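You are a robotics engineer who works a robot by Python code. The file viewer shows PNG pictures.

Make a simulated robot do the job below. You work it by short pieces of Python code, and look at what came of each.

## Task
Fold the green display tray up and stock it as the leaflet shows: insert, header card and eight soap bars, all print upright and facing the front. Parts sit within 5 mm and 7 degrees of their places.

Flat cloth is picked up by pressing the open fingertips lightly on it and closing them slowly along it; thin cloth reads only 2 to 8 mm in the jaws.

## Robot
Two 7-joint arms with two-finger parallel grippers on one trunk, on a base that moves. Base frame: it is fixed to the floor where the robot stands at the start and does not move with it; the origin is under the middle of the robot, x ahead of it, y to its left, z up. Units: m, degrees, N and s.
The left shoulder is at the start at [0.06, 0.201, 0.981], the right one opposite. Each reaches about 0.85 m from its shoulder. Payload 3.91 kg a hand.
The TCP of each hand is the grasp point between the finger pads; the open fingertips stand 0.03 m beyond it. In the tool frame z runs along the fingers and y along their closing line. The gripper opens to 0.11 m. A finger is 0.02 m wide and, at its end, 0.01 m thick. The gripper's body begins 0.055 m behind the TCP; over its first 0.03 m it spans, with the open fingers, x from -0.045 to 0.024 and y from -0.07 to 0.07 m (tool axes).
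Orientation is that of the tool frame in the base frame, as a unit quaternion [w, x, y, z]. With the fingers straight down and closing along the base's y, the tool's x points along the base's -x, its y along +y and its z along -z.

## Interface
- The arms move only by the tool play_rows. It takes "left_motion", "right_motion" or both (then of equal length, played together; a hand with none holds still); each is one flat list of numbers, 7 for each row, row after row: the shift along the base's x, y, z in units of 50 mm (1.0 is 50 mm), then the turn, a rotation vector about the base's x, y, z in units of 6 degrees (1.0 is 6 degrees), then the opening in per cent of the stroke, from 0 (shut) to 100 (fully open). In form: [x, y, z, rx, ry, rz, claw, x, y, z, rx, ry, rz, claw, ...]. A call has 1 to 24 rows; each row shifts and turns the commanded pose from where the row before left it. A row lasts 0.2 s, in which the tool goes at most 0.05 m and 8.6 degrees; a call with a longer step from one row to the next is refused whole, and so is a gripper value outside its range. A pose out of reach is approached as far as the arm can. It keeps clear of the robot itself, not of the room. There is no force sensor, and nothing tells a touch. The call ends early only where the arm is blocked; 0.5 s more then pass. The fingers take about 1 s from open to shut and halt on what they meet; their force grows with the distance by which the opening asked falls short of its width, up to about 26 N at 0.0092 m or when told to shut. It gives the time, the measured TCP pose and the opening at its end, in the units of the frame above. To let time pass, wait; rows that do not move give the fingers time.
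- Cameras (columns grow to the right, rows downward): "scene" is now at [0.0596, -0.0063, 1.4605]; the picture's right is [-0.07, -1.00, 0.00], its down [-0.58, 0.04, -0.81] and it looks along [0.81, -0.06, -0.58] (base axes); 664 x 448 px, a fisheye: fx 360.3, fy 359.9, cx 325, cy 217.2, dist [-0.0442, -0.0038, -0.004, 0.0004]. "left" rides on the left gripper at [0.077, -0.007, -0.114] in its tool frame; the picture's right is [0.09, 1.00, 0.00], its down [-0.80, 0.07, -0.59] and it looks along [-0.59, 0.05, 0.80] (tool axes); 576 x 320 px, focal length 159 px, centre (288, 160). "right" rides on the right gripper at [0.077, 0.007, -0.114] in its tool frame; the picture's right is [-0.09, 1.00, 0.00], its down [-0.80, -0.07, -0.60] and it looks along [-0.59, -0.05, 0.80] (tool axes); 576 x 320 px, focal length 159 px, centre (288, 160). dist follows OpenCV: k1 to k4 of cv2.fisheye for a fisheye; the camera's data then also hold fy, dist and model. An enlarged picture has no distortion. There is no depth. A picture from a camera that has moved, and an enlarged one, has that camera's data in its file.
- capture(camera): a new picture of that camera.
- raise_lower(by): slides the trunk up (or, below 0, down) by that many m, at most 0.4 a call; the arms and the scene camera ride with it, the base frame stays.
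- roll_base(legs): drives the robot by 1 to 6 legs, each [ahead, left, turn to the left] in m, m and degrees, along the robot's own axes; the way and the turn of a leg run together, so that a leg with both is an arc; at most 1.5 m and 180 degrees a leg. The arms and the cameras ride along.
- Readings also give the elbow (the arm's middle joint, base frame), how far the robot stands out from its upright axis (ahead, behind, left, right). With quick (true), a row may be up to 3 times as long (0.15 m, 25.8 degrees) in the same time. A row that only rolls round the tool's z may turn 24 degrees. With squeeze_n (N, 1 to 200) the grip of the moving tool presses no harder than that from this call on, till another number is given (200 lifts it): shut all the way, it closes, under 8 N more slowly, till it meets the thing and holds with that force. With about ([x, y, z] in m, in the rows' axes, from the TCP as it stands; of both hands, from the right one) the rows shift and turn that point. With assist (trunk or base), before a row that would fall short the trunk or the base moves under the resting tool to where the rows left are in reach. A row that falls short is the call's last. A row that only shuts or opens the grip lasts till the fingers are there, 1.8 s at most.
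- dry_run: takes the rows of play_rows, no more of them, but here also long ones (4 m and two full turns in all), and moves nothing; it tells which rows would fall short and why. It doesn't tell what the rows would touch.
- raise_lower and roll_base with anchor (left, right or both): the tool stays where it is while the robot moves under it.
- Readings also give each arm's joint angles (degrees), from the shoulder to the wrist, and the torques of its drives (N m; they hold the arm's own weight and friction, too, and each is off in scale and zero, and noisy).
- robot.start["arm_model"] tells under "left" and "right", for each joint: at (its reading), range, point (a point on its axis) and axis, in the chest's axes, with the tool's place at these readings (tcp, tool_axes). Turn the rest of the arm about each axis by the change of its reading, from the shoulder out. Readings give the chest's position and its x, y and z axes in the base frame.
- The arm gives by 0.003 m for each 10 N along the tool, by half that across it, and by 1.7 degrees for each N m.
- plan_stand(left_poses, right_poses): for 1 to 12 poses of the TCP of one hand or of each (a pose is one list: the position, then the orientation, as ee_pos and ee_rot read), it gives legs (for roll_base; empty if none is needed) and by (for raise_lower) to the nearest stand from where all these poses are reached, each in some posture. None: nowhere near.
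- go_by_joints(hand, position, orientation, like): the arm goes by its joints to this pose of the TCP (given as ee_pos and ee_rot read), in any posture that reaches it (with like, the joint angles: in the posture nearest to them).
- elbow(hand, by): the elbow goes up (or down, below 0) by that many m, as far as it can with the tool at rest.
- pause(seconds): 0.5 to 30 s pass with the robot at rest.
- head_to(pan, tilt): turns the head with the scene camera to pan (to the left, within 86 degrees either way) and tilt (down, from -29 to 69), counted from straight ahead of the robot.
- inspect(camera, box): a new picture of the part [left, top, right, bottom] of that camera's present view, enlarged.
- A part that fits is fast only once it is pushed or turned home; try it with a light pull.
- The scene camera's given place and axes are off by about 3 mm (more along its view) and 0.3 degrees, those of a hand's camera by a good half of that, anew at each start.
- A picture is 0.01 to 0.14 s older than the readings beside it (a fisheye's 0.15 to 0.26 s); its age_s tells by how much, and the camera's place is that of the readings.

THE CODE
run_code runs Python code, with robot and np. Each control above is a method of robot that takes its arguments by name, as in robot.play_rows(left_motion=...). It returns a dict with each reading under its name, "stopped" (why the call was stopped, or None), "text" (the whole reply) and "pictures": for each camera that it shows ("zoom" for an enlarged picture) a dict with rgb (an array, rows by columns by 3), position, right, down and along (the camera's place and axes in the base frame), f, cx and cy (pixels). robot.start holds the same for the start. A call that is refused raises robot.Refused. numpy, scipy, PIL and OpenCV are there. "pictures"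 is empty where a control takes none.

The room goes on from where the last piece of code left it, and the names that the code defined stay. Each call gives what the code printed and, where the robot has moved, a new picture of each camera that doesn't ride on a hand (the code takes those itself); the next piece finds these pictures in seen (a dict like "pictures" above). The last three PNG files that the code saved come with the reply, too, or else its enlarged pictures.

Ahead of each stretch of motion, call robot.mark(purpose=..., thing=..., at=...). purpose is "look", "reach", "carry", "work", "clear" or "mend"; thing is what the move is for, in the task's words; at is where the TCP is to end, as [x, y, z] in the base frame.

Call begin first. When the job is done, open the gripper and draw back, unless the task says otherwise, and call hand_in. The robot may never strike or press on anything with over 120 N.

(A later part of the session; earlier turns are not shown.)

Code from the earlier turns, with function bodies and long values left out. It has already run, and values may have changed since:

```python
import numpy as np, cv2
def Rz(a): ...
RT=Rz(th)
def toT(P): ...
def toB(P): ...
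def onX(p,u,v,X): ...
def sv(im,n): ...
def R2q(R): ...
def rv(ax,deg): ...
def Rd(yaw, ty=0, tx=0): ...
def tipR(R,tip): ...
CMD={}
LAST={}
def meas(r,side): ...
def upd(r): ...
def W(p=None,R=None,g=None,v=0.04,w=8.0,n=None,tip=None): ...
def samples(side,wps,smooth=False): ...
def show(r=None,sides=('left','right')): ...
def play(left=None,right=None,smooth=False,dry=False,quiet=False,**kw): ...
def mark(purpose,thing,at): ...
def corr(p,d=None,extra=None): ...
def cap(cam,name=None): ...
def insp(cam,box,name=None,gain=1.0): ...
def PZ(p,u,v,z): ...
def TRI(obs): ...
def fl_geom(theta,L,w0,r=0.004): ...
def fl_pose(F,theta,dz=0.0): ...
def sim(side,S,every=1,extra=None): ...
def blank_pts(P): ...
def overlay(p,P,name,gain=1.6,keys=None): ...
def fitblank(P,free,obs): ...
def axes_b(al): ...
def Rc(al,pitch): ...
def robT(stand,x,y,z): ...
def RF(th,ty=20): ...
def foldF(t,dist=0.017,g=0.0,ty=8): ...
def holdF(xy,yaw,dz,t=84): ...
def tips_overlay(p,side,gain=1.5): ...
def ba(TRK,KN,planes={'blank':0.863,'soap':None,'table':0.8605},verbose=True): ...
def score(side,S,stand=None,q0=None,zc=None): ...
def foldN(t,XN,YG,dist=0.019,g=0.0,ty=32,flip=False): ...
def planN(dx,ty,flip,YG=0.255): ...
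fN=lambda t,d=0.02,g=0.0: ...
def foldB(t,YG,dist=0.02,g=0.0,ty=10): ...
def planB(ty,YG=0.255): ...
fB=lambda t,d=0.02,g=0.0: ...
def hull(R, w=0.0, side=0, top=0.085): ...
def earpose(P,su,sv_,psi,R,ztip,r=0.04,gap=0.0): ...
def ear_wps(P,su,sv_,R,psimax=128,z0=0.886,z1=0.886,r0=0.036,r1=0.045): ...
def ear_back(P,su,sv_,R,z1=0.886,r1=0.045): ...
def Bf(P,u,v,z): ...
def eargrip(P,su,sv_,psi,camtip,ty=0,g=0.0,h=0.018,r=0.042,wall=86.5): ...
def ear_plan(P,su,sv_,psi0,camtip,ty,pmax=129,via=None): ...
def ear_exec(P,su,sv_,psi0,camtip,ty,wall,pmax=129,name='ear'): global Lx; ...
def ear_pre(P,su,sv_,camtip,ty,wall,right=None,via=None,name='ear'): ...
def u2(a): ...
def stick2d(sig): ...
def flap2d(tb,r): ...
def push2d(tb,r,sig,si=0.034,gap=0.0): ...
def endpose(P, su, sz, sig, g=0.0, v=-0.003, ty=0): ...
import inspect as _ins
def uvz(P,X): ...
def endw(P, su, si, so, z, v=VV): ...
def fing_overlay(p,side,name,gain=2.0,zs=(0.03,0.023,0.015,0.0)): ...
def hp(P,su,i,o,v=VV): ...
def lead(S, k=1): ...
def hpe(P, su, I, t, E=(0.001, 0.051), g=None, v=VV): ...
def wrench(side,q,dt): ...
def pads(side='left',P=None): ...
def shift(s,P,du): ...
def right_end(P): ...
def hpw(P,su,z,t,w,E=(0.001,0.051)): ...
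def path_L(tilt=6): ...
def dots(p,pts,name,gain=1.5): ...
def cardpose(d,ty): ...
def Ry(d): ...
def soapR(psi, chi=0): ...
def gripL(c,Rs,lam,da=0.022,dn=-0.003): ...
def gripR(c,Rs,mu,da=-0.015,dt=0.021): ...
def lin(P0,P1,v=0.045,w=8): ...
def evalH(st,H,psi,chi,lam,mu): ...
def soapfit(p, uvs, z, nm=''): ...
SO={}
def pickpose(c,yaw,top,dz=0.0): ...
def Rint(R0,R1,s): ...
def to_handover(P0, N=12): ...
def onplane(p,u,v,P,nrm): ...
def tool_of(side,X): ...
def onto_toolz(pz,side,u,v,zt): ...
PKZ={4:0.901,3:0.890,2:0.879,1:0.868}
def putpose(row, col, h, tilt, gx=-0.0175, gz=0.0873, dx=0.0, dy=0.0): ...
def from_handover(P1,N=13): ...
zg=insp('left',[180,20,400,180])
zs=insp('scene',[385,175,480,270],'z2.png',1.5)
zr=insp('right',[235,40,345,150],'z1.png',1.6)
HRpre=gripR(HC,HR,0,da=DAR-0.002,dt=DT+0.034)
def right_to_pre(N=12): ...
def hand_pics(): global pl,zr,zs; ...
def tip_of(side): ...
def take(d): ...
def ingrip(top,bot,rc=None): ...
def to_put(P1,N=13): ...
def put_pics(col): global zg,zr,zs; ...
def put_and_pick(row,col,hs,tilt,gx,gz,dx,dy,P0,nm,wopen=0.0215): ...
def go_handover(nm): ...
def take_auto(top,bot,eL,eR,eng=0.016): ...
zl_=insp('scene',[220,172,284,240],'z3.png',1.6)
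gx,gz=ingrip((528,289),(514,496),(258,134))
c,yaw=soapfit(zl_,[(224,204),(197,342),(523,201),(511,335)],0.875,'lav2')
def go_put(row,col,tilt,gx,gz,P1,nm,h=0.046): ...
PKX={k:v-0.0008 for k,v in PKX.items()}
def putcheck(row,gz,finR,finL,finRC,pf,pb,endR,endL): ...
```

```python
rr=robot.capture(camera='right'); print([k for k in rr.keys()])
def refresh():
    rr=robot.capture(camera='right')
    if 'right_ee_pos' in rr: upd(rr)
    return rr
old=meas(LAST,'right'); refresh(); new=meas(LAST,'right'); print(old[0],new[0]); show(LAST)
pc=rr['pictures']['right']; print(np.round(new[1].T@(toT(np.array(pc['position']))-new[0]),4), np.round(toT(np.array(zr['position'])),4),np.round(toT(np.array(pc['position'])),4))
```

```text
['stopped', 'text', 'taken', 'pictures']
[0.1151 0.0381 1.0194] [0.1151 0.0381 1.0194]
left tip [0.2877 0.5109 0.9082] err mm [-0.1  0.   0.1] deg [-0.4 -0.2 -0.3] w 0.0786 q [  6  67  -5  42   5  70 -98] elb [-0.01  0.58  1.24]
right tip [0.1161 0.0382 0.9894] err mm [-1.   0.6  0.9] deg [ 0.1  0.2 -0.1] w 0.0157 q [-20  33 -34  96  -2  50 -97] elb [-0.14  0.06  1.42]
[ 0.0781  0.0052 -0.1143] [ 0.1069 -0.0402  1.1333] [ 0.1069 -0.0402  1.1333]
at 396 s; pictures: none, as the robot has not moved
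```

```python
st=robot.start; MOUNT={}
for s in ('left','right'):
    p,R=meas(st,s); pc=st['pictures'][s]; A=RT.T@np.array([pc['right'],pc['down'],pc['along']]).T
    MOUNT[s]=(R.T@(toT(np.array(pc['position']))-p),R.T@A); print(s,np.round(MOUNT[s][0],4),np.round(MOUNT[s][1].T,3).tolist())
def toolpose(side):
    pc=robot.capture(camera=side)['pictures'][side]; A=RT.T@np.array([pc['right'],pc['down'],pc['along']]).T
    R=A@MOUNT[side][1].T; return toT(np.array(pc['position']))-R@MOUNT[side][0],R
def refresh():
    for s in ('left','right'):
        p,R=toolpose(s); LAST[s+'_ee_pos']=list(toB(p)); LAST[s+'_ee_rot']=list(R2q(RT@R))
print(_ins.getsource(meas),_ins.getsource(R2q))
refresh(); show(LAST)
dx,dy=putcheck(3,gz,(494,436),(165,431),(274,141),(292,117),(250,121),(488,478),(156,477))
```

```text
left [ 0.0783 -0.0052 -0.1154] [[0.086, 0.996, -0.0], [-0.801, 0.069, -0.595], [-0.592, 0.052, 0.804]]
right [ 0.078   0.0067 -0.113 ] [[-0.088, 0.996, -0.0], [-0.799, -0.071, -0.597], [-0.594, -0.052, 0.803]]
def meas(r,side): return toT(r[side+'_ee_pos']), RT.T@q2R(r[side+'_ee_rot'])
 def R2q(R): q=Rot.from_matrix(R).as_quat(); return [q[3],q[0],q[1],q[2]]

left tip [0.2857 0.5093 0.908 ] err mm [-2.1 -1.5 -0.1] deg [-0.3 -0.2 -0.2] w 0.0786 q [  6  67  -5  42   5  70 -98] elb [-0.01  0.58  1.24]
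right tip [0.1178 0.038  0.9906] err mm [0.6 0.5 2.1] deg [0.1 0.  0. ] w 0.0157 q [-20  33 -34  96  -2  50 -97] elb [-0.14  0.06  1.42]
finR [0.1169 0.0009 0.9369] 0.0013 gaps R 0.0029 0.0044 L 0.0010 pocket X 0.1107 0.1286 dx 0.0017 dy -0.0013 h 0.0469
at 396 s; pictures: none, as the robot has not moved
```

```python
MOUNT['left']=(np.array([0.077,-0.007,-0.114]),MOUNT['left'][1]); MOUNT['right']=(np.array([0.077,0.007,-0.114]),MOUNT['right'][1])
refresh(); show(LAST)
z6=insp('right',[262,100,326,150],'z1.png',2.0)
for nm,uv,zt in [('body top L',(247,215),0.020),('body top R',(293,215),0.020),('padL',(249,262),0.03),('padR',(299,258),0.03)]:
    print(nm,np.round(onto_toolz(zr,'right',*uv,zt),4))
dx,dy=putcheck(3,gz,(494,436),(165,431),(274,141),(292,117),(250,121),(488,478),(156,477))
```

```text
left tip [0.2874 0.5111 0.9089] err mm [-0.4  0.2  0.8] deg [-0.3 -0.2 -0.2] w 0.0786 q [  6  67  -5  42   5  70 -98] elb [-0.01  0.58  1.24]
right tip [0.1181 0.037  0.9897] err mm [ 0.9 -0.5  1.1] deg [0.1 0.  0. ] w 0.0157 q [-20  33 -34  96  -2  50 -97] elb [-0.14  0.06  1.42]
body top L [ 0.0295 -0.0055  0.02  ]
body top R [0.0282 0.008  0.02  ]
padL [ 0.0095 -0.0081  0.03  ]
padR [0.0095 0.0088 0.03  ]
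finR [0.1169 0.0009 0.9369] 0.0013 gaps R 0.0029 0.0046 L 0.0010 pocket X 0.1107 0.1286 dx 0.0014 dy -0.0014 h 0.0469
at 396 s; pictures: z1.png
```

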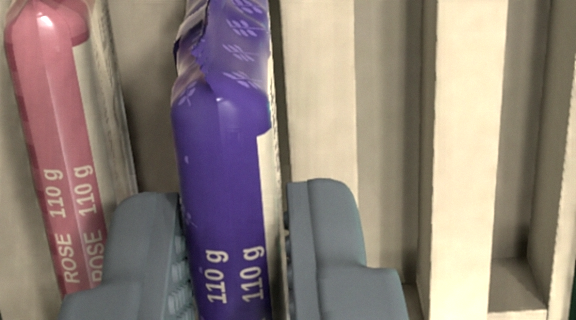

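```python
src=_ins.getsource(putcheck).replace('0.04,0.002,gz','0.04,0.0007,gz').replace('ztop=PKZ','refresh(); ztop=PKZ'); exec(src)
src=_ins.getsource(take_auto).replace('-0.0012','-0.0005').replace("    p,R=meas(LAST,'right')","    refresh(); p,R=meas(LAST,'right')"); exec(src)
P0=pickpose((0.2885,0.491),1.8,False,0.001)
put_and_pick(3,'R',(0.034,0.023,0.012,0.004,0.0005),2,gx,gz,0.0002,-0.0014,P0,'lavender soap bar',wopen=0.021); put_pics('R')
```

```text
left tip [0.287  0.511  0.8763] err mm [-0.9  0.2  1.2] deg [-0.3  0.1  0. ] w 0.0786 q [  7  71  -4  41   5  68 -99] elb [-0.    0.58  1.22]
right tip [0.1172 0.0362 0.9429] err mm [-0.2 -0.1 -0.1] deg [ 0.3 -0.1 -0.2] w 0.0157 q [-16  38 -32  98   0  43 -99] elb [-0.11  0.07  1.4 ]
left tip [0.2869 0.5111 0.8759] err mm [-0.9  0.2  0.9] deg [-0.2  0.2  0. ] w 0.0686 q [  7  71  -4  41   5  68 -99] elb [-0.    0.58  1.22]
right tip [0.1172 0.0364 0.943 ] err mm [-0.1  0.1 -0. ] deg [ 0.3  0.1 -0.3] w 0.0215 q [-16  38 -32  98   0  43 -99] elb [-0.11  0.07  1.4 ]
at 398 s; pictures: scene, z1.png, z2.png, z3.png
```

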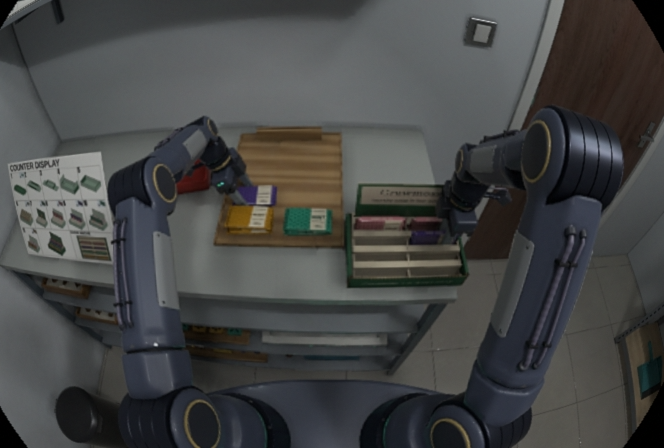

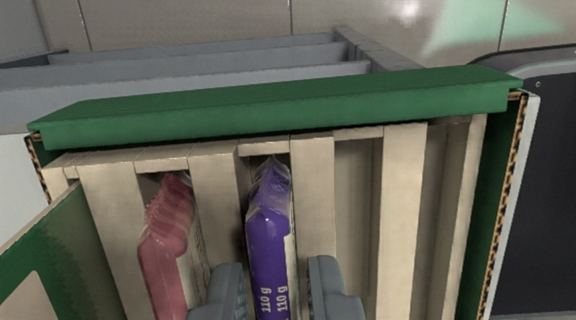

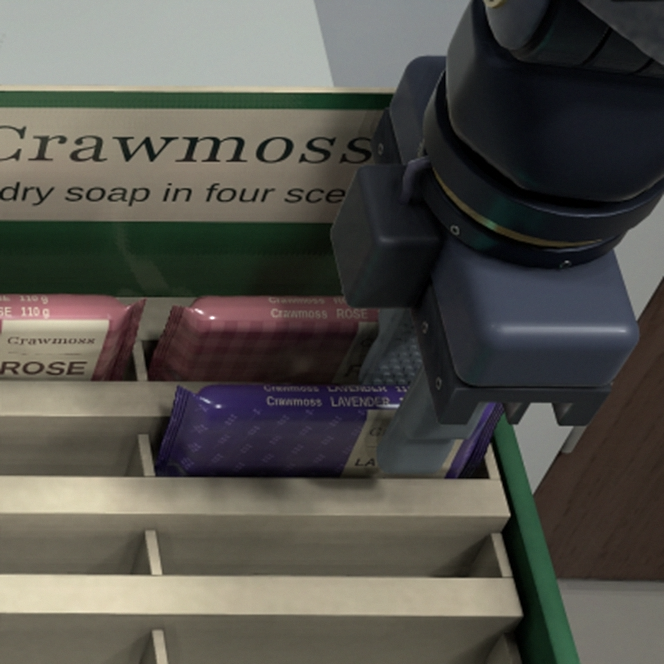

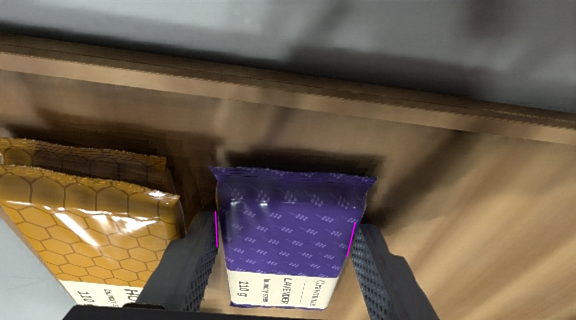

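```python
go_handover('lavender soap bar')
```

```text
left tip [0.1392 0.3254 1.0402] err mm [-0.6  0.8  1. ] deg [-0.2 -0.2 -0.2] w 0.0686 q [  11   47   29  132   -3  -61 -126] elb [-0.08  0.63  1.33]
right tip [0.1465 0.2862 1.0888] err mm [-0.2  0.4 -0.9] deg [-0.1 -0.   0.1] w 0.0362 q [-35  55 -27  54   9  94 -67] elb [-0.09  0.18  1.37]
left tip in right tool [-0.0385 -0.0023  0.0796]
at 402 s; pictures: scene, z1.png, z2.png
```

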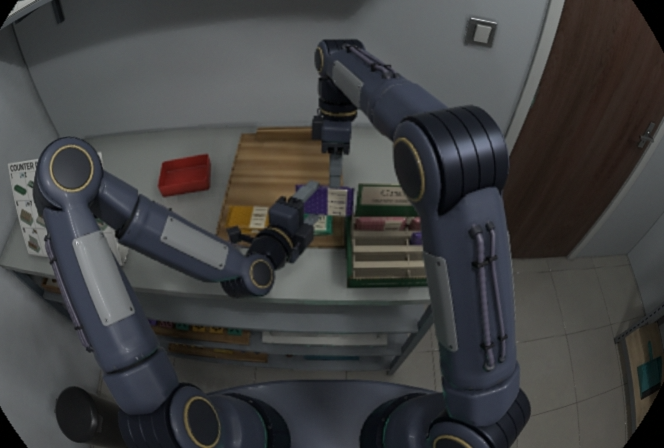

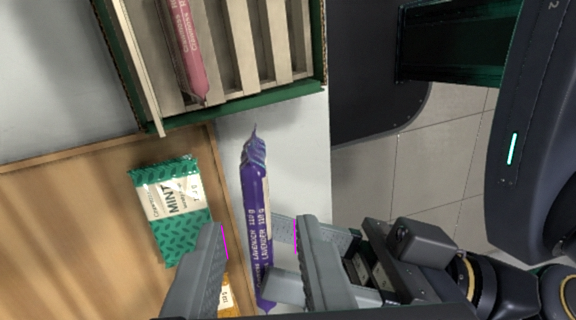

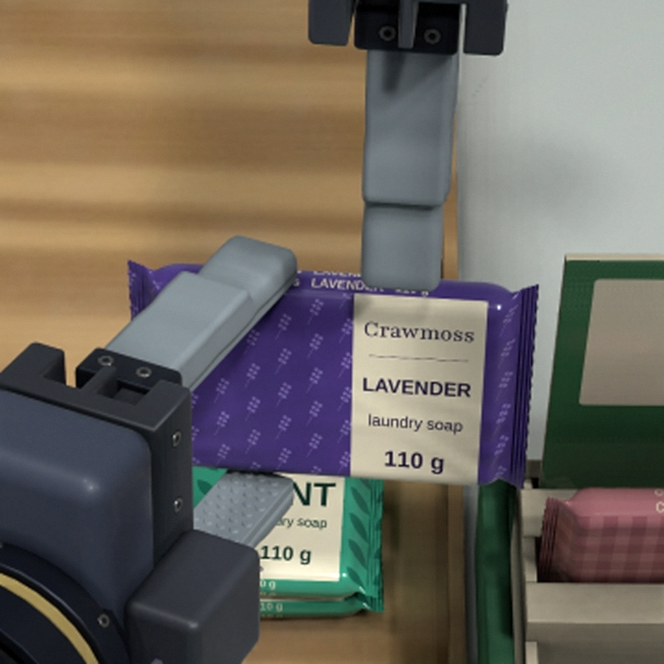

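```python
gx,gz=take_auto((539,285),(526,488),(247,230),(272,230)); gx=-0.019
c,yaw=SO['mint']
go_put(3,'L',2,gx,gz,pickpose(c,yaw,True,0.028),'lavender soap bar')
```

```text
d [-0.0028 -0.0016  0.032 ]
right w 0.0155
left tip [0.138  0.3255 1.0395] err mm [-1.8  1.   0.4] deg [-0.   0.  -0.2] w 0.0863 q [  11   46   28  132   -2  -61 -126] elb [-0.08  0.63  1.33]
right tip [0.1405 0.2887 1.0566] err mm [ 0.3 -0.4 -1.8] deg [-0.3  0.2  0.1] w 0.0155 q [-36  56 -27  59   9  89 -67] elb [-0.09  0.19  1.37]
left tip [0.2012 0.3638 0.9161] err mm [-0.2 -1.5 -1.5] deg [-0.2  0.1 -0.2] w 0.0784 q [ -22   60  -28   72   30   56 -105] elb [-0.05  0.46  1.32]
right tip [0.1154 0.1601 0.9881] err mm [-0.9 -0.9 -0.4] deg [ 0.1 -0.2  0.2] w 0.0155 q [-34  39 -32  96  -1  50 -82] elb [-0.14  0.12  1.42]
at 409 s; pictures: scene, z1.png, z2.png, z3.png
```

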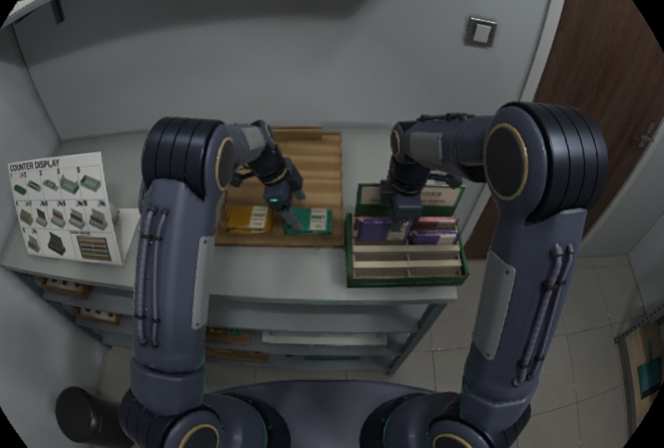

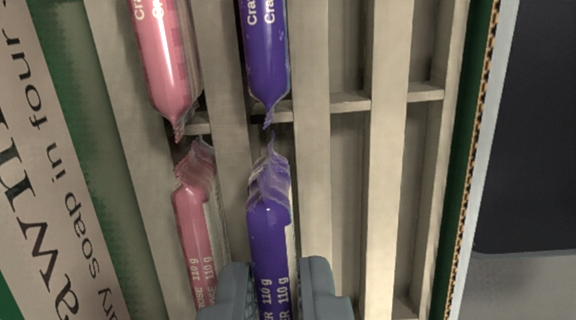

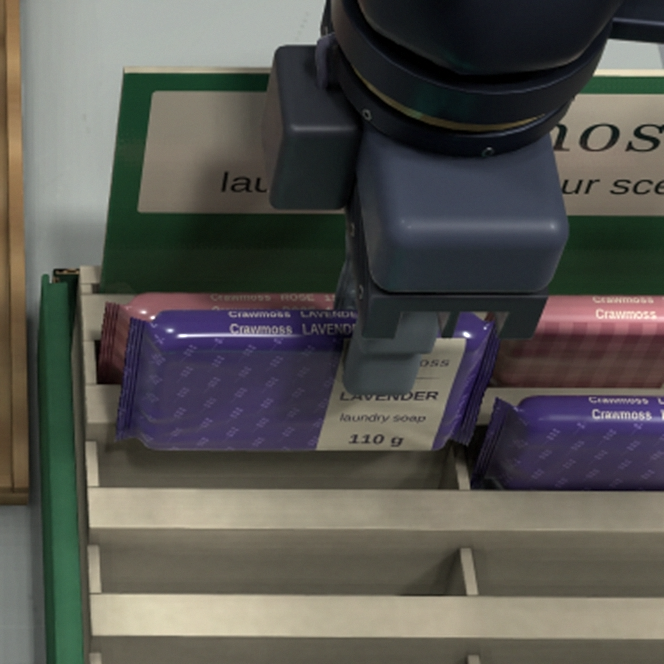

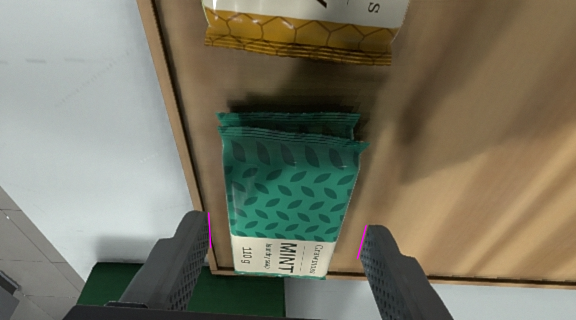

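```python
dx,dy=putcheck(3,gz,(468,445),(117,442),(272,131),(293,121),(249,125),(459,488),(98,486))
soapfit(zg,[(369,143),(218,127),(327,279),(235,275)],0.892,'mint'); print([np.round(PZ(zg,*uv,0.876),4) for uv in [(360,114),(217,113)]],'rim inner',np.round(PZ(zg,199,200,0.872),4),np.round(PZ(zg,166,60,0.872),4))
```

```text
finR [0.1179 0.1186 0.9323] 0.0005 gaps R -0.0012 -0.0003 L 0.0058 pocket X 0.1101 0.1287 dx 0.0002 dy 0.0033 h 0.0423
mint c [0.2011 0.3476 0.892 ] yaw -1.7 len 0.1144 wid 0.0685
[array([0.2334, 0.4069, 0.876 ]), array([0.1657, 0.4042, 0.876 ])] rim inner [0.1449 0.3447 0.872 ] [0.146  0.4241 0.872 ]
at 409 s; pictures: none, as the robot has not moved
```

```python
P0=pickpose((0.2008,0.3465),-2.0,True,0.001)
ok=put_and_pick(3,'L',(0.037,0.025,0.013,0.004,0.001),2,gx,gz,0.0002,0.003,P0,'lavender soap bar',wopen=0.021)
z7=insp('scene',[340,175,435,270],'z3.png',1.5)
assert ok and 0.064<LAST['left_grip_width']<0.072
go_handover('mint soap bar')
```

```text
left tip [0.2007 0.3674 0.8908] err mm [-0.7  1.   0.2] deg [-0.2  0.2  0.2] w 0.0784 q [ -21   63  -27   72   31   53 -105] elb [-0.04  0.46  1.31]
right tip [0.117  0.1622 0.9472] err mm [ 0.4 -1.9  3.7] deg [ 0.2 -0.3  0.2] w 0.0155 q [-32  44 -31  98   2  43 -83] elb [-0.11  0.13  1.4 ]
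left tip [0.2003 0.3675 0.8908] err mm [-1.2  1.   0.3] deg [-0.1  0.1  0.2] w 0.0686 q [ -21   62  -27   73   31   53 -105] elb [-0.04  0.46  1.31]
right tip [0.1162 0.1649 0.9438] err mm [-0.4  0.8  0.3] deg [ 0.2 -0.3  0.2] w 0.0214 q [-32  44 -31  98   2  43 -83] elb [-0.12  0.13  1.4 ]
left tip [0.14   0.3245 1.0397] err mm [ 0.1 -0.   0.6] deg [-0.1  0.1 -0.3] w 0.0686 q [  15   48   33  132   -1  -60 -130] elb [-0.08  0.64  1.32]
right tip [0.1469 0.2844 1.0906] err mm [ 0.2 -1.5  0.9] deg [-0.1 -0.1 -0.1] w 0.0363 q [-36  55 -28  54   9  95 -67] elb [-0.09  0.18  1.37]
left tip in right tool [-0.0393 -0.003   0.0819]
at 416 s; pictures: scene, z3.png, z1.png, z2.png
```

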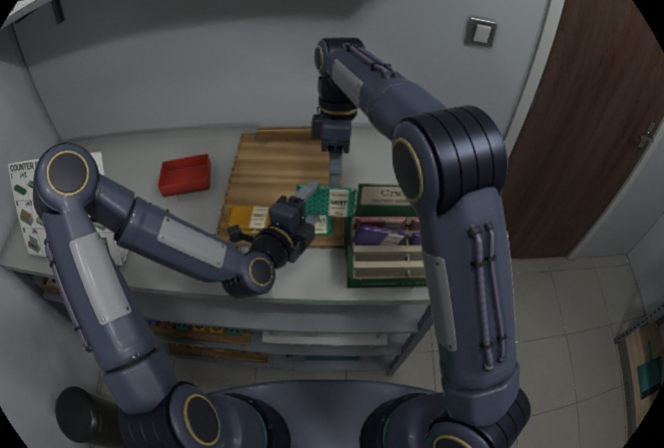

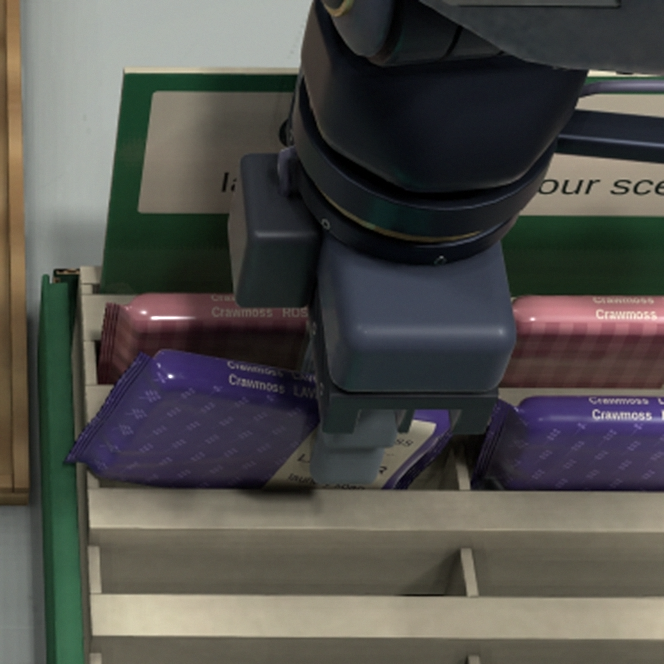

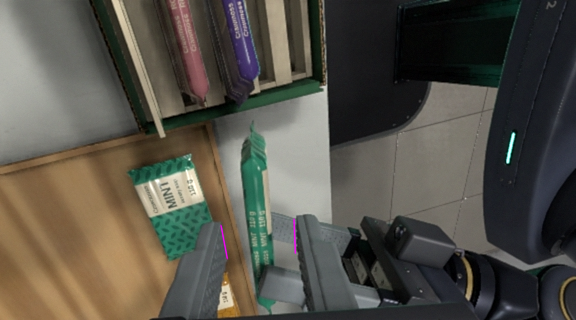

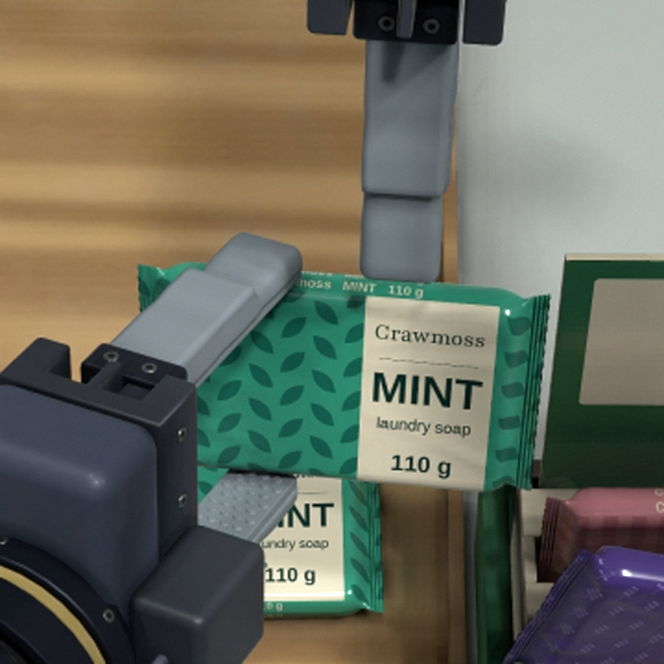

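```python
refresh()
zs8=insp('scene',[345,205,430,270],'z2.png',1.7)
zr8=insp('right',[275,0,350,85],'z1.png',1.8)
pl=cap('left'); sv(np.clip(pl['rgb']*1.8,0,255).astype(np.uint8),'l.png')
```

```text
at 416 s; pictures: z2.png, z1.png, l.png
```

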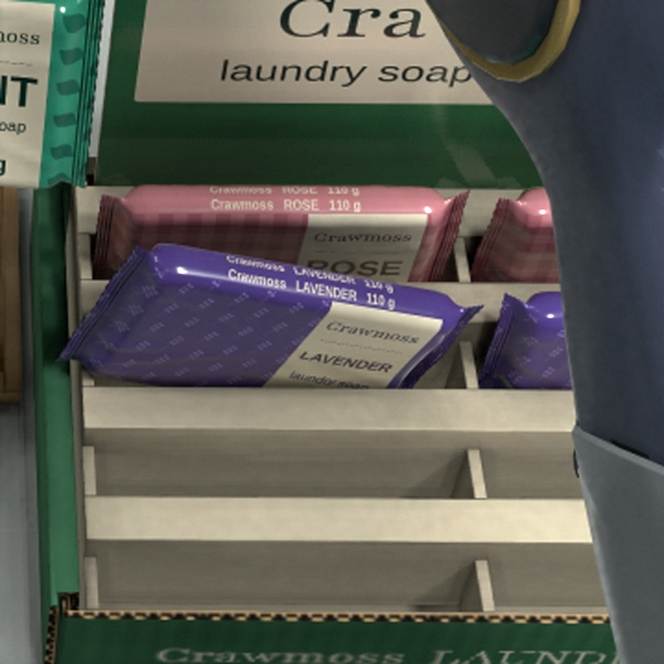

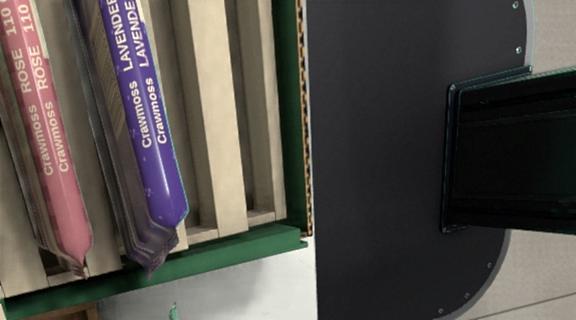

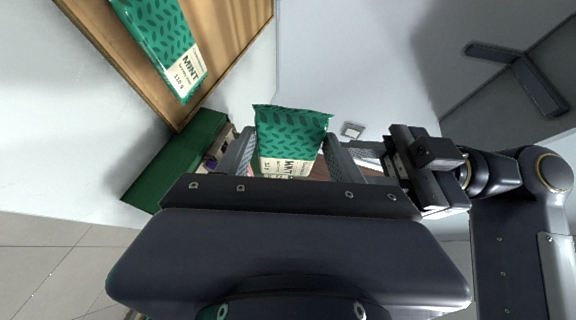

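```python
print(TRI([(zs8,58,359),(zr8,150,280)]),TRI([(zs8,137,246),(zr8,178,243)]))
for X in (0.116,0.119,0.122):
    P=np.array([onX(corr(zs8),*uv,X) for uv in [(58,359),(137,246),(484,305)]]); a=P[1]-P[2]; t=P[1]-P[0]
    print(X,np.round(P,4).tolist(),'len %.4f wid %.4f ang %.1f %.1f'%(np.linalg.norm(a),np.linalg.norm(t),np.degrees(np.arctan2(a[2],a[1])),np.degrees(np.arctan2(-t[1],t[2]))))
for z in (0.917,0.920): print('ends',np.round(PZ(zs8,95,386,z),4),np.round(PZ(zs8,467,388,z),4),np.round(PZ(zs8,478,388,z),4))
print('rose L',np.round(onX(corr(zs8),103,195,0.152),4),np.round(onX(corr(zs8),469,190,0.152),4),'lav R',np.round(onX(corr(zs8),506,293,0.118),4))
```

```text
(array([0.1149, 0.2503, 0.9242]), array([0.0002, 0.0002])) (array([0.113 , 0.2308, 0.9881]), array([0.0002, 0.0002]))
0.116 [[0.116, 0.2505, 0.9227], [0.116, 0.2301, 0.9841], [0.116, 0.1206, 0.9554]] len 0.1133 wid 0.0646 ang 14.7 18.3
0.119 [[0.119, 0.2501, 0.9182], [0.119, 0.2297, 0.98], [0.119, 0.1194, 0.9511]] len 0.1140 wid 0.0651 ang 14.7 18.3
0.122 [[0.122, 0.2498, 0.9137], [0.122, 0.2292, 0.9759], [0.122, 0.1182, 0.9469]] len 0.1148 wid 0.0655 ang 14.7 18.3
ends [0.1096 0.2385 0.917 ] [0.1105 0.1194 0.917 ] [0.1106 0.1159 0.917 ]
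ends [0.1076 0.2388 0.92  ] [0.1085 0.1202 0.92  ] [0.1086 0.1167 0.92  ]
rose L [0.152  0.2374 0.9622] [0.152  0.1227 0.9669] lav R [0.118  0.1143 0.9591]
at 416 s; pictures: none, as the robot has not moved
```

```python
def soapRs(mu,tilt): return Rz(np.radians(0.5))@Ry(-tilt)@rv([1,0,0],mu)@soapR(90)
def handR(mu,tilt): return soapRs(mu,tilt)@soapR(90).T@Rd(90)
Rs=soapRs(15.5,3); print(np.round(Rs,3))
cS=np.array([0.1157,0.185,0.939]); Rm=handR(15.5,3)
tg=cS+Rs[:,0]*(0.0343-0.017)-Rs[:,1]*0.004
mark('mend','lavender soap bar',tipR(Rm,tg))
S=samples('right',[W(tip=(0.122,0.205,1.085),R=Rint(CMD['right']['R'],Rm,0.6),g=0.027,n=3),W(tip=tg+Rs[:,0]*0.075,R=Rm,n=3),W(tip=tg+Rs[:,0]*0.028,n=2)],smooth=True)
print(score('right',S)); r=play(right=S); refresh()
zr=insp('right',[235,40,345,160]); fing_overlay(zr,'right','z1.png',gain=1.7,zs=(0.03,))
zs=insp('scene',[340,175,435,270],'z2.png',1.5)
```

```text
[[-0.048 -0.022 -0.999]
 [-0.268  0.963 -0.009]
 [ 0.962  0.267 -0.052]]
{'err': np.float64(0.0), 'margin': array([ 94,  70, 118,  53, 150,  29,  73]), 'step': 10, 'qend': array([-22,  36, -25,  99,  14,  46, -99]), 'elbmin': array([-0.16,  0.07,  1.39]), 'elbmax': array([-0.11,  0.16,  1.43])}
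right tip [0.1131 0.1666 0.9824] err mm [-0.6 -2.4  0.9] deg [ 0.1 -0.3  0.1] w 0.0273 q [-23  35 -26 100  14  46 -99] elb [-0.13  0.08  1.42]
at 418 s; pictures: scene, z1.png, z2.png
```

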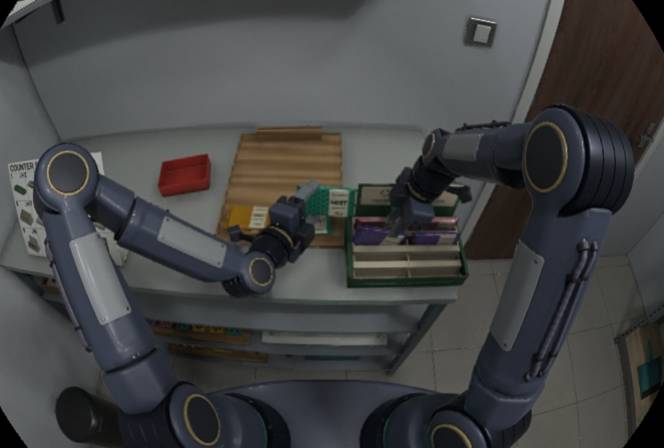

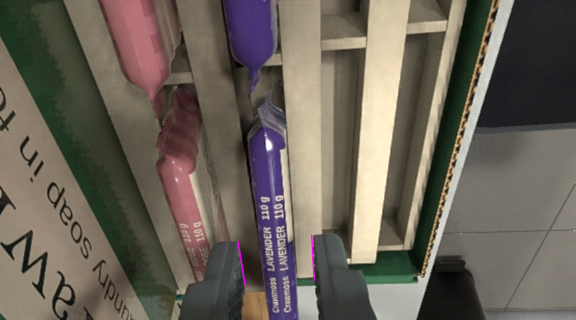

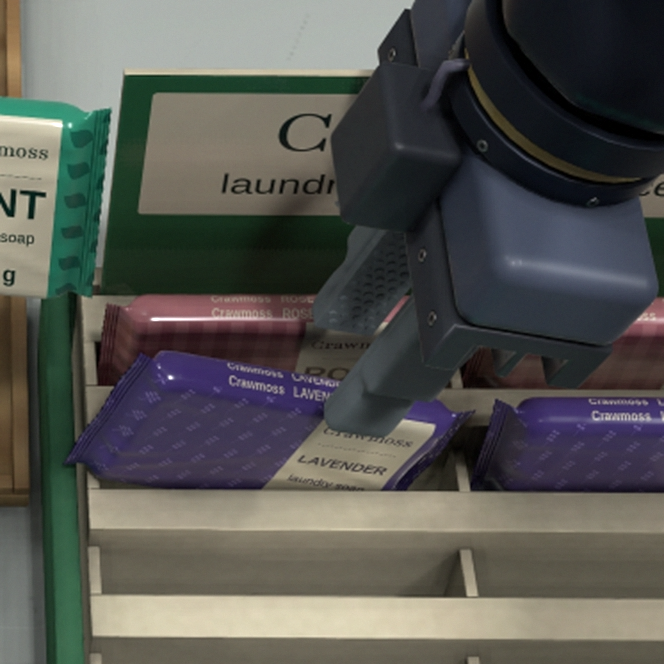

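```python
p0=CMD['right']['p']; 
r=play(right=[W(p=p0+Rm[:,2]*0.028+[0.001,0,0],n=3),W(g=0.0,n=1)],squeeze_n=24); refresh()
assert 0.013<r['right_grip_width']<0.018
zs=insp('scene',[340,175,435,270],'z2.png',1.5); zr=insp('right',[235,40,345,160],'z1.png',1.7)
```

```text
right tip [0.1159 0.1771 0.9536] err mm [-0.2  0.5 -0.9] deg [ 0.1 -0.3  0.1] w 0.0154 q [ -21   39  -24  100   16   42 -100] elb [-0.12  0.08  1.41]
at 420 s; pictures: scene, z2.png, z1.png
```

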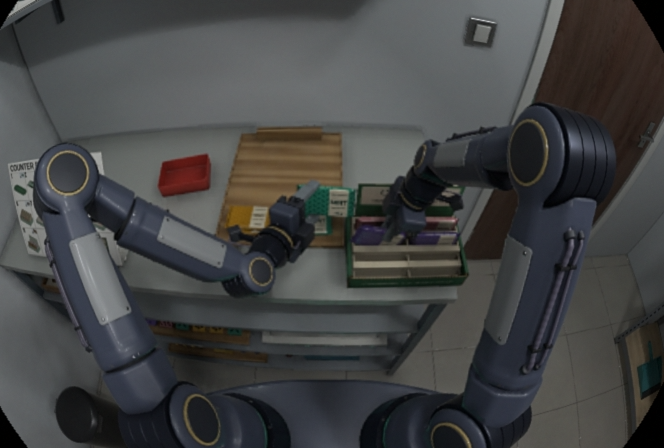

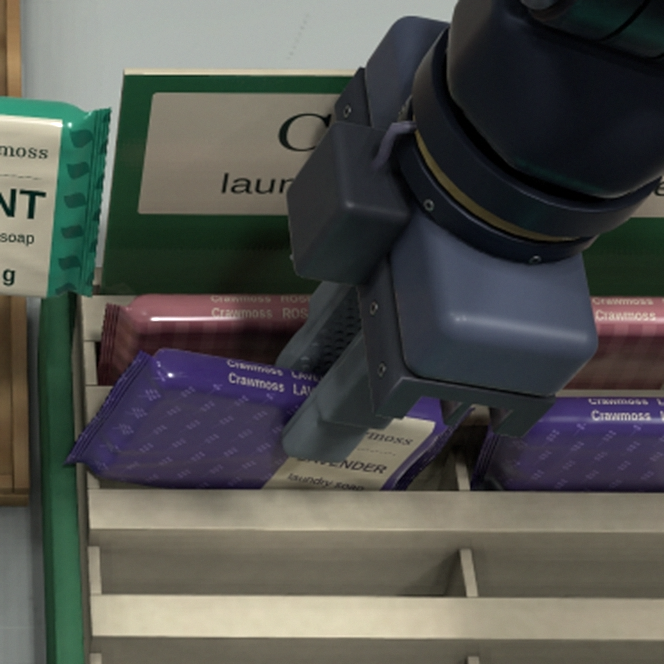

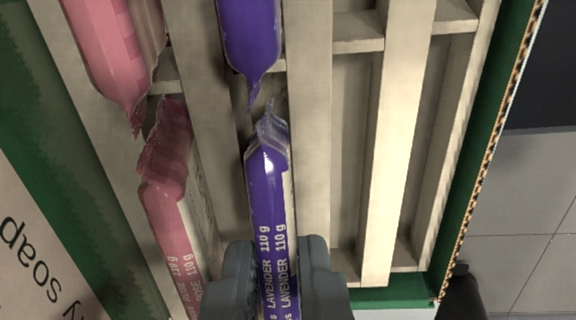

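```python
pG,RG_=CMD['right']['p'].copy(),CMD['right']['R'].copy()
L0=np.array([0.1185,0.250,0.924]); Lt=RG_.T@(L0-pG); print(np.round(Lt,4))
def Lpose(Y,z,mu,tilt=2.5,X=0.1185):
    R=handR(mu,tilt); return (np.array([X,Y,z])-R@Lt,R,0.0)
r=play(right=[Lpose(0.2485,0.928,14.5,3),Lpose(0.2445,0.928,12),Lpose(0.2395,0.927,9),Lpose(0.2362,0.9255,6)]); refresh()
zs=insp('scene',[340,175,435,270],'z2.png',1.5); zr=insp('right',[235,40,345,160],'z1.png',1.7)
z3=insp('scene',[346,212,381,252],'z3.png',1.9)
```

```text
[-0.0626 -0.0016  0.0792]
right tip [0.1153 0.1689 0.9678] err mm [-0.3  0.  -0. ] deg [ 0.2  0.1 -0. ] w 0.0154 q [-31  40 -31  98   8  45 -90] elb [-0.13  0.11  1.41]
at 421 s; pictures: scene, z2.png, z1.png, z3.png
```

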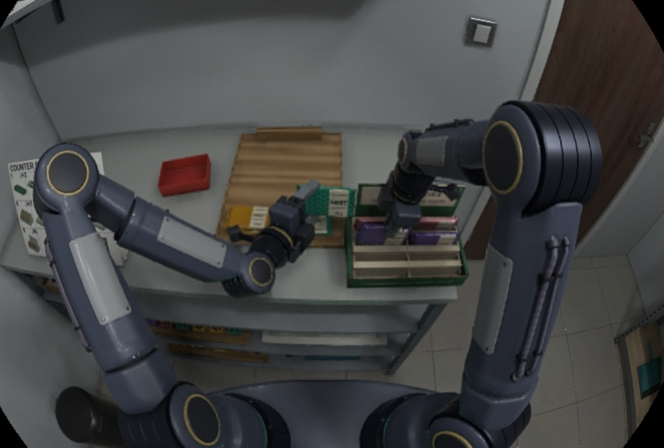

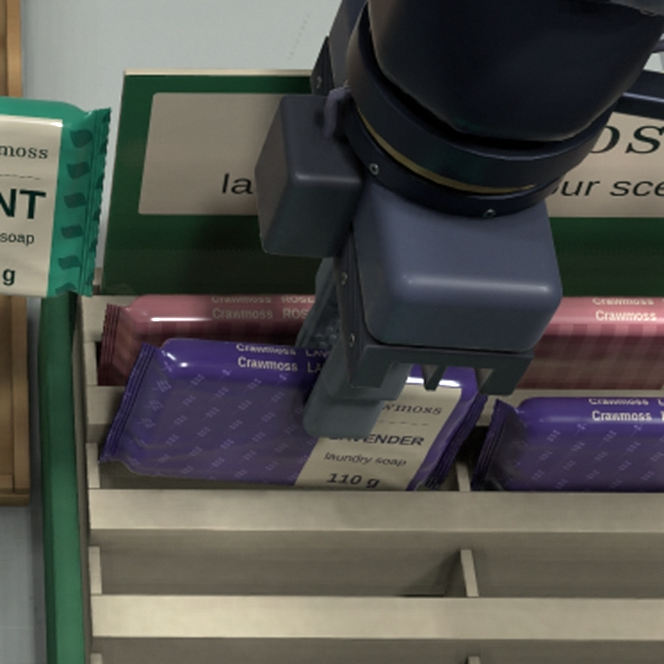

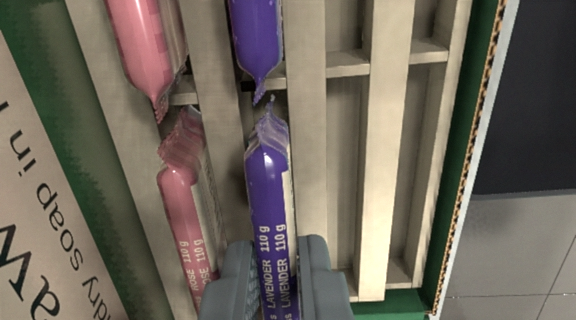

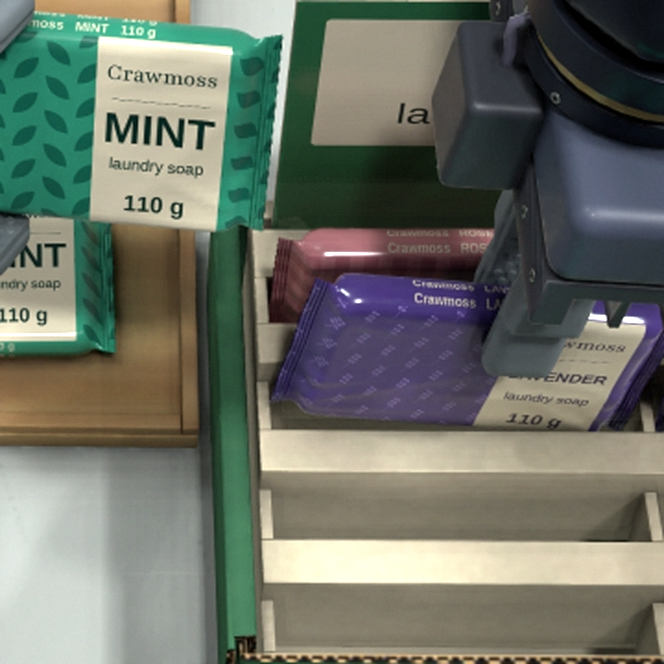

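```python
print('L',np.round(onX(corr(zs),99,461,0.1155),4),np.round(onX(corr(z3),271,403,0.1155),4),'wall',np.round(PZ(z3,273,428,0.919),4),np.round(PZ(z3,269,384,0.919),4))
print('div',np.round(PZ(zr,290,79,0.918),4),'C',[np.round(PZ(zr,272,95,z),4) for z in (0.910,0.914,0.93)], np.round(onto_toolz(zr,'right',272,95,0.083),4))
print('topR',np.round(onX(corr(zs),487,394,0.114),4),'topL',np.round(onX(corr(zs),144,343,0.114),4))
z4=insp('right',[268,55,308,100],'z1.png',2.2)
```

```text
L [0.1155 0.2392 0.9241] [0.1155 0.2389 0.923 ] wall [0.1086 0.2382 0.919 ] [0.1255 0.2389 0.919 ]
div [0.1076 0.1164 0.918 ] C [array([0.1157, 0.1237, 0.91  ]), array([0.1154, 0.1226, 0.914 ]), array([0.1143, 0.1184, 0.93  ])] [0.0484 0.0024 0.083 ]
topR [0.114  0.1194 0.9669] topL [0.114  0.2299 0.9918]
at 421 s; pictures: z1.png
```

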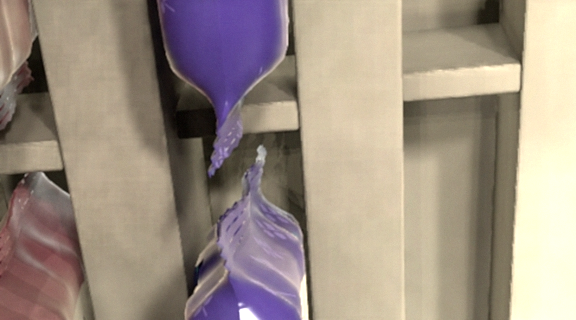

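```python
print(np.round(PZ(z4,290,130,0.918),4),np.round(PZ(z4,260,146,0.906),4))
pG,RG_=CMD['right']['p'].copy(),CMD['right']['R'].copy()
Lt=RG_.T@(np.array([0.1185,0.239,0.924])-pG)
r=play(right=[Lpose(0.2365,0.9245,3.5,2),Lpose(0.2360,0.920,0.5,2),Lpose(0.2362,0.914,-1.5,2),Lpose(0.2365,0.908,-2.5,2)]); refresh()
zs=insp('scene',[340,175,435,270],'z2.png',1.5); zr=insp('right',[235,40,345,160],'z1.png',1.7)
```

```text
[0.1104 0.1196 0.918 ] [0.1159 0.1246 0.906 ]
right tip [0.1168 0.1738 0.961 ] err mm [ 1.2  0.1 -0.7] deg [ 0.2  0.  -0. ] w 0.0154 q [-38  45 -36  97   2  46 -81] elb [-0.13  0.15  1.41]
at 423 s; pictures: scene, z2.png, z1.png
```

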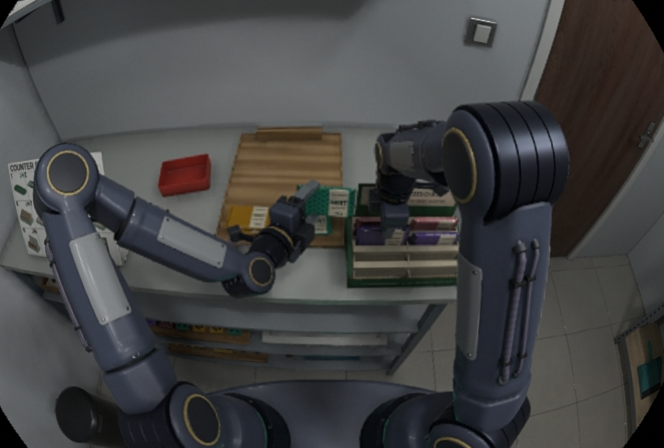

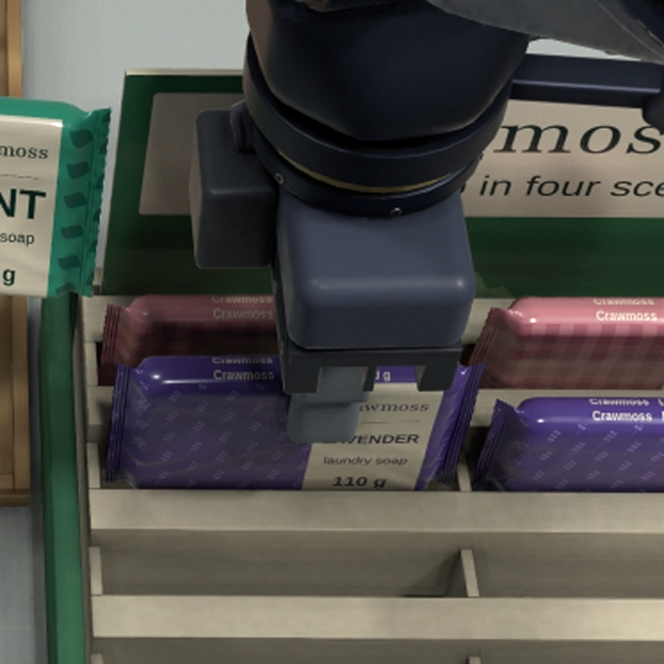

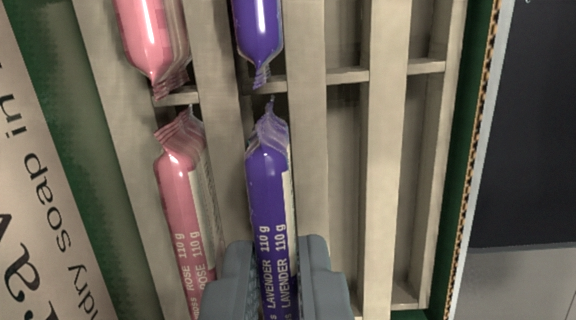

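```python
r=play(right=[Lpose(0.2367,0.899,-2.5,2),Lpose(0.2367,0.893,-2.5,2),Lpose(0.2367,0.8905,-2.5,2)])
mark('clear','lavender soap bar',CMD['right']['p']+[0,0,0.07])
r=play(right=[W(g=0.021,n=1)])
zs=insp('scene',[340,175,435,270],'z2.png',1.5)
```

```text
right tip [0.1162 0.1746 0.9438] err mm [ 0.6  0.7 -0.4] deg [ 0.2  0.  -0.1] w 0.0154 q [-36  47 -35  97   3  44 -81] elb [-0.12  0.16  1.4 ]
right tip [0.1159 0.1744 0.9434] err mm [ 0.2  0.6 -0.8] deg [ 0.2  0.  -0.1] w 0.0213 q [-37  47 -36  97   4  44 -83] elb [-0.12  0.17  1.4 ]
at 425 s; pictures: scene, z2.png
```

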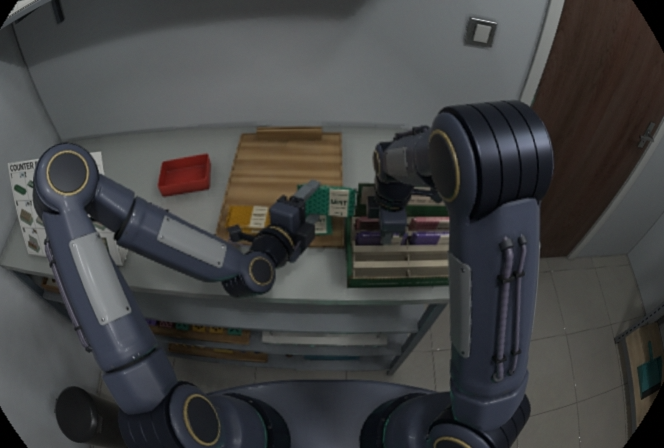

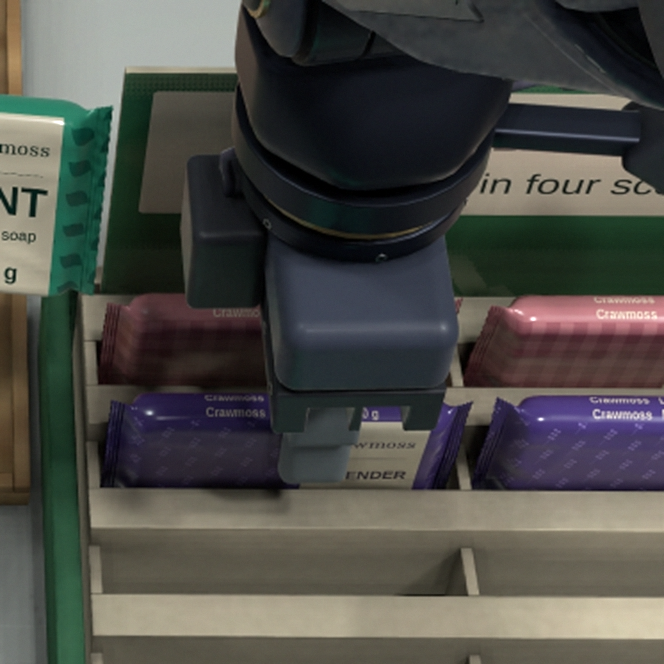

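```python
p0,R0=CMD['right']['p'],CMD['right']['R']
S=samples('right',[W(p=p0+[0,0,0.03],n=2),W(p=(0.122,0.172,1.105),R=Rint(R0,HRpre[1],0.3),n=3),W(p=(0.145,0.215,HRpre[0][2]+0.008),R=HRpre[1],g=0.036,n=2),W(p=HRpre[0],n=2)],smooth=True)
mark('reach','mint soap bar',HRpre[0])
r=play(right=S); hand_pics()
```

```text
right tip [0.1463 0.2864 1.0877] err mm [-0.4  0.5 -2. ] deg [-0.   0.1 -0.1] w 0.0362 q [-37  56 -31  54  12  95 -69] elb [-0.09  0.19  1.37]
at 427 s; pictures: scene, z1.png, z2.png
```

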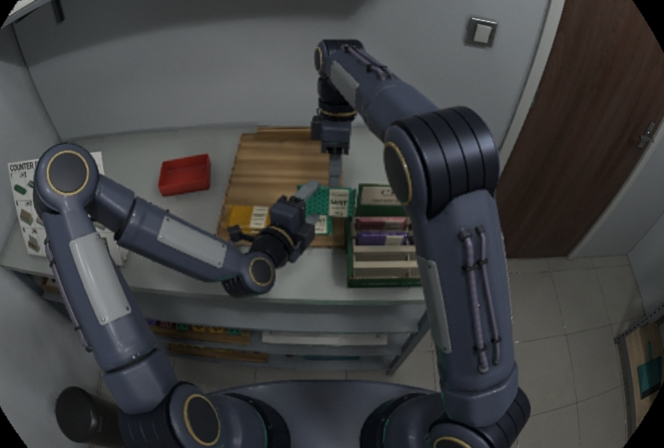

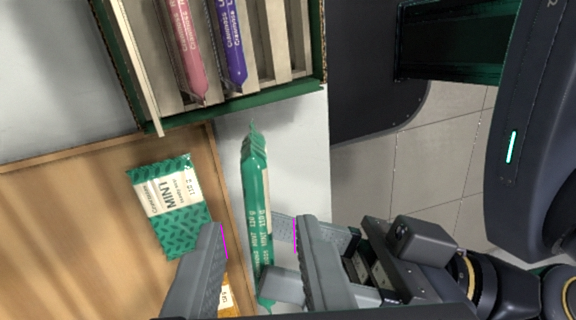

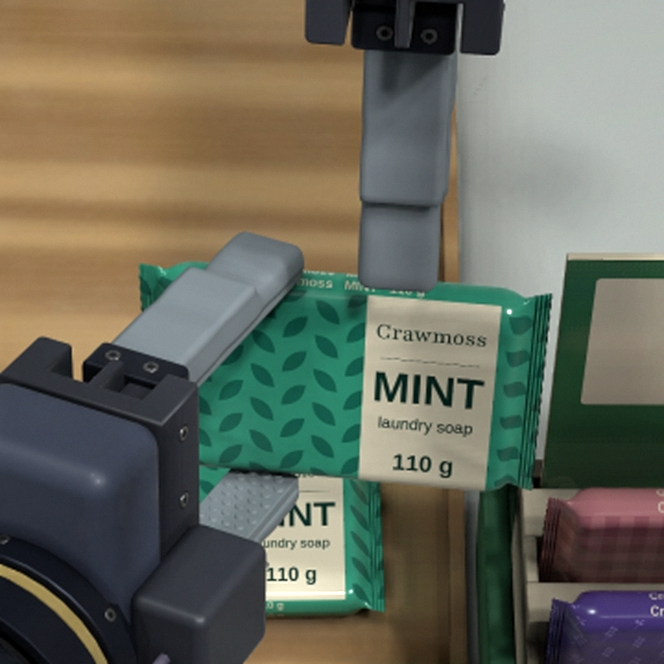

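```python
gx,gz=take_auto((552,294),(537,486),(249,230),(274,230))
ENDR={'R':-0.0028,'L':0.1198}
def Cpose(row,col,dY,dz,mu,tilt,Ct,dx=0.0,dy=0.0):
    # right lower fin corner: dY left of the pocket's right end, dz above the pocket's rim
    R=handR(mu,tilt); C=np.array([PKX[row]+0.0008+dx,ENDR[col]+dY+dy,PKZ[row]+0.028+dz]); return C-R@np.array(Ct),R,0.0
Ct=np.array([0.039,0,0.0826])
def go_put2(row,col,P1,nm):
    SR=to_put(Cpose(row,col,0.005,0.018,5,1,Ct)); SL=from_handover(P1) if P1 is not None else None
    mark('carry',nm,Cpose(row,col,0.0015,-0.028,0,1,Ct)[0])
    r=play(left=SL,right=SR); refresh(); put_pics2(col)
def put_pics2(col):
    global zr,zs,zg
    zr=insp('right',[235,40,345,150],'z1.png',1.7)
    zs=insp('scene',[392,205,477,290] if col=='R' else [340,205,425,290],'z2.png',1.6)
    zg=insp('left',[180,20,400,180]); fing_overlay(zg,'left','z3.png',gain=1.6,zs=(0.03,))
go_put2(2,'R',pickpose((0.2005,0.3455),2.2,False,0.034),'mint soap bar')
```

```text
d [ 0.0016 -0.0005  0.031 ]
right w 0.0156
left tip [0.1401 0.3247 1.0394] err mm [0.3 0.2 0.3] deg [-0.2  0.1 -0.3] w 0.0866 q [  15   48   33  132   -2  -60 -130] elb [-0.07  0.64  1.32]
right tip [0.1397 0.2859 1.0591] err mm [ 0.5  0.9 -0.6] deg [-0.1 -0.2 -0. ] w 0.0156 q [-38  56 -33  60  13  89 -70] elb [-0.1   0.2   1.37]
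left tip [0.2004 0.3641 0.9099] err mm [ 0.6 -1.1  1.8] deg [-0.5 -0.   0.1] w 0.0788 q [ -27   62  -37   75   41   55 -107] elb [-0.05  0.43  1.32]
right tip [0.0821 0.0379 0.98  ] err mm [-1.2  1.3 -0.8] deg [0.2 0.2 0. ] w 0.0156 q [ -21   31  -38  102    6   48 -106] elb [-0.15  0.06  1.42]
at 433 s; pictures: scene, z1.png, z2.png, z3.png
```

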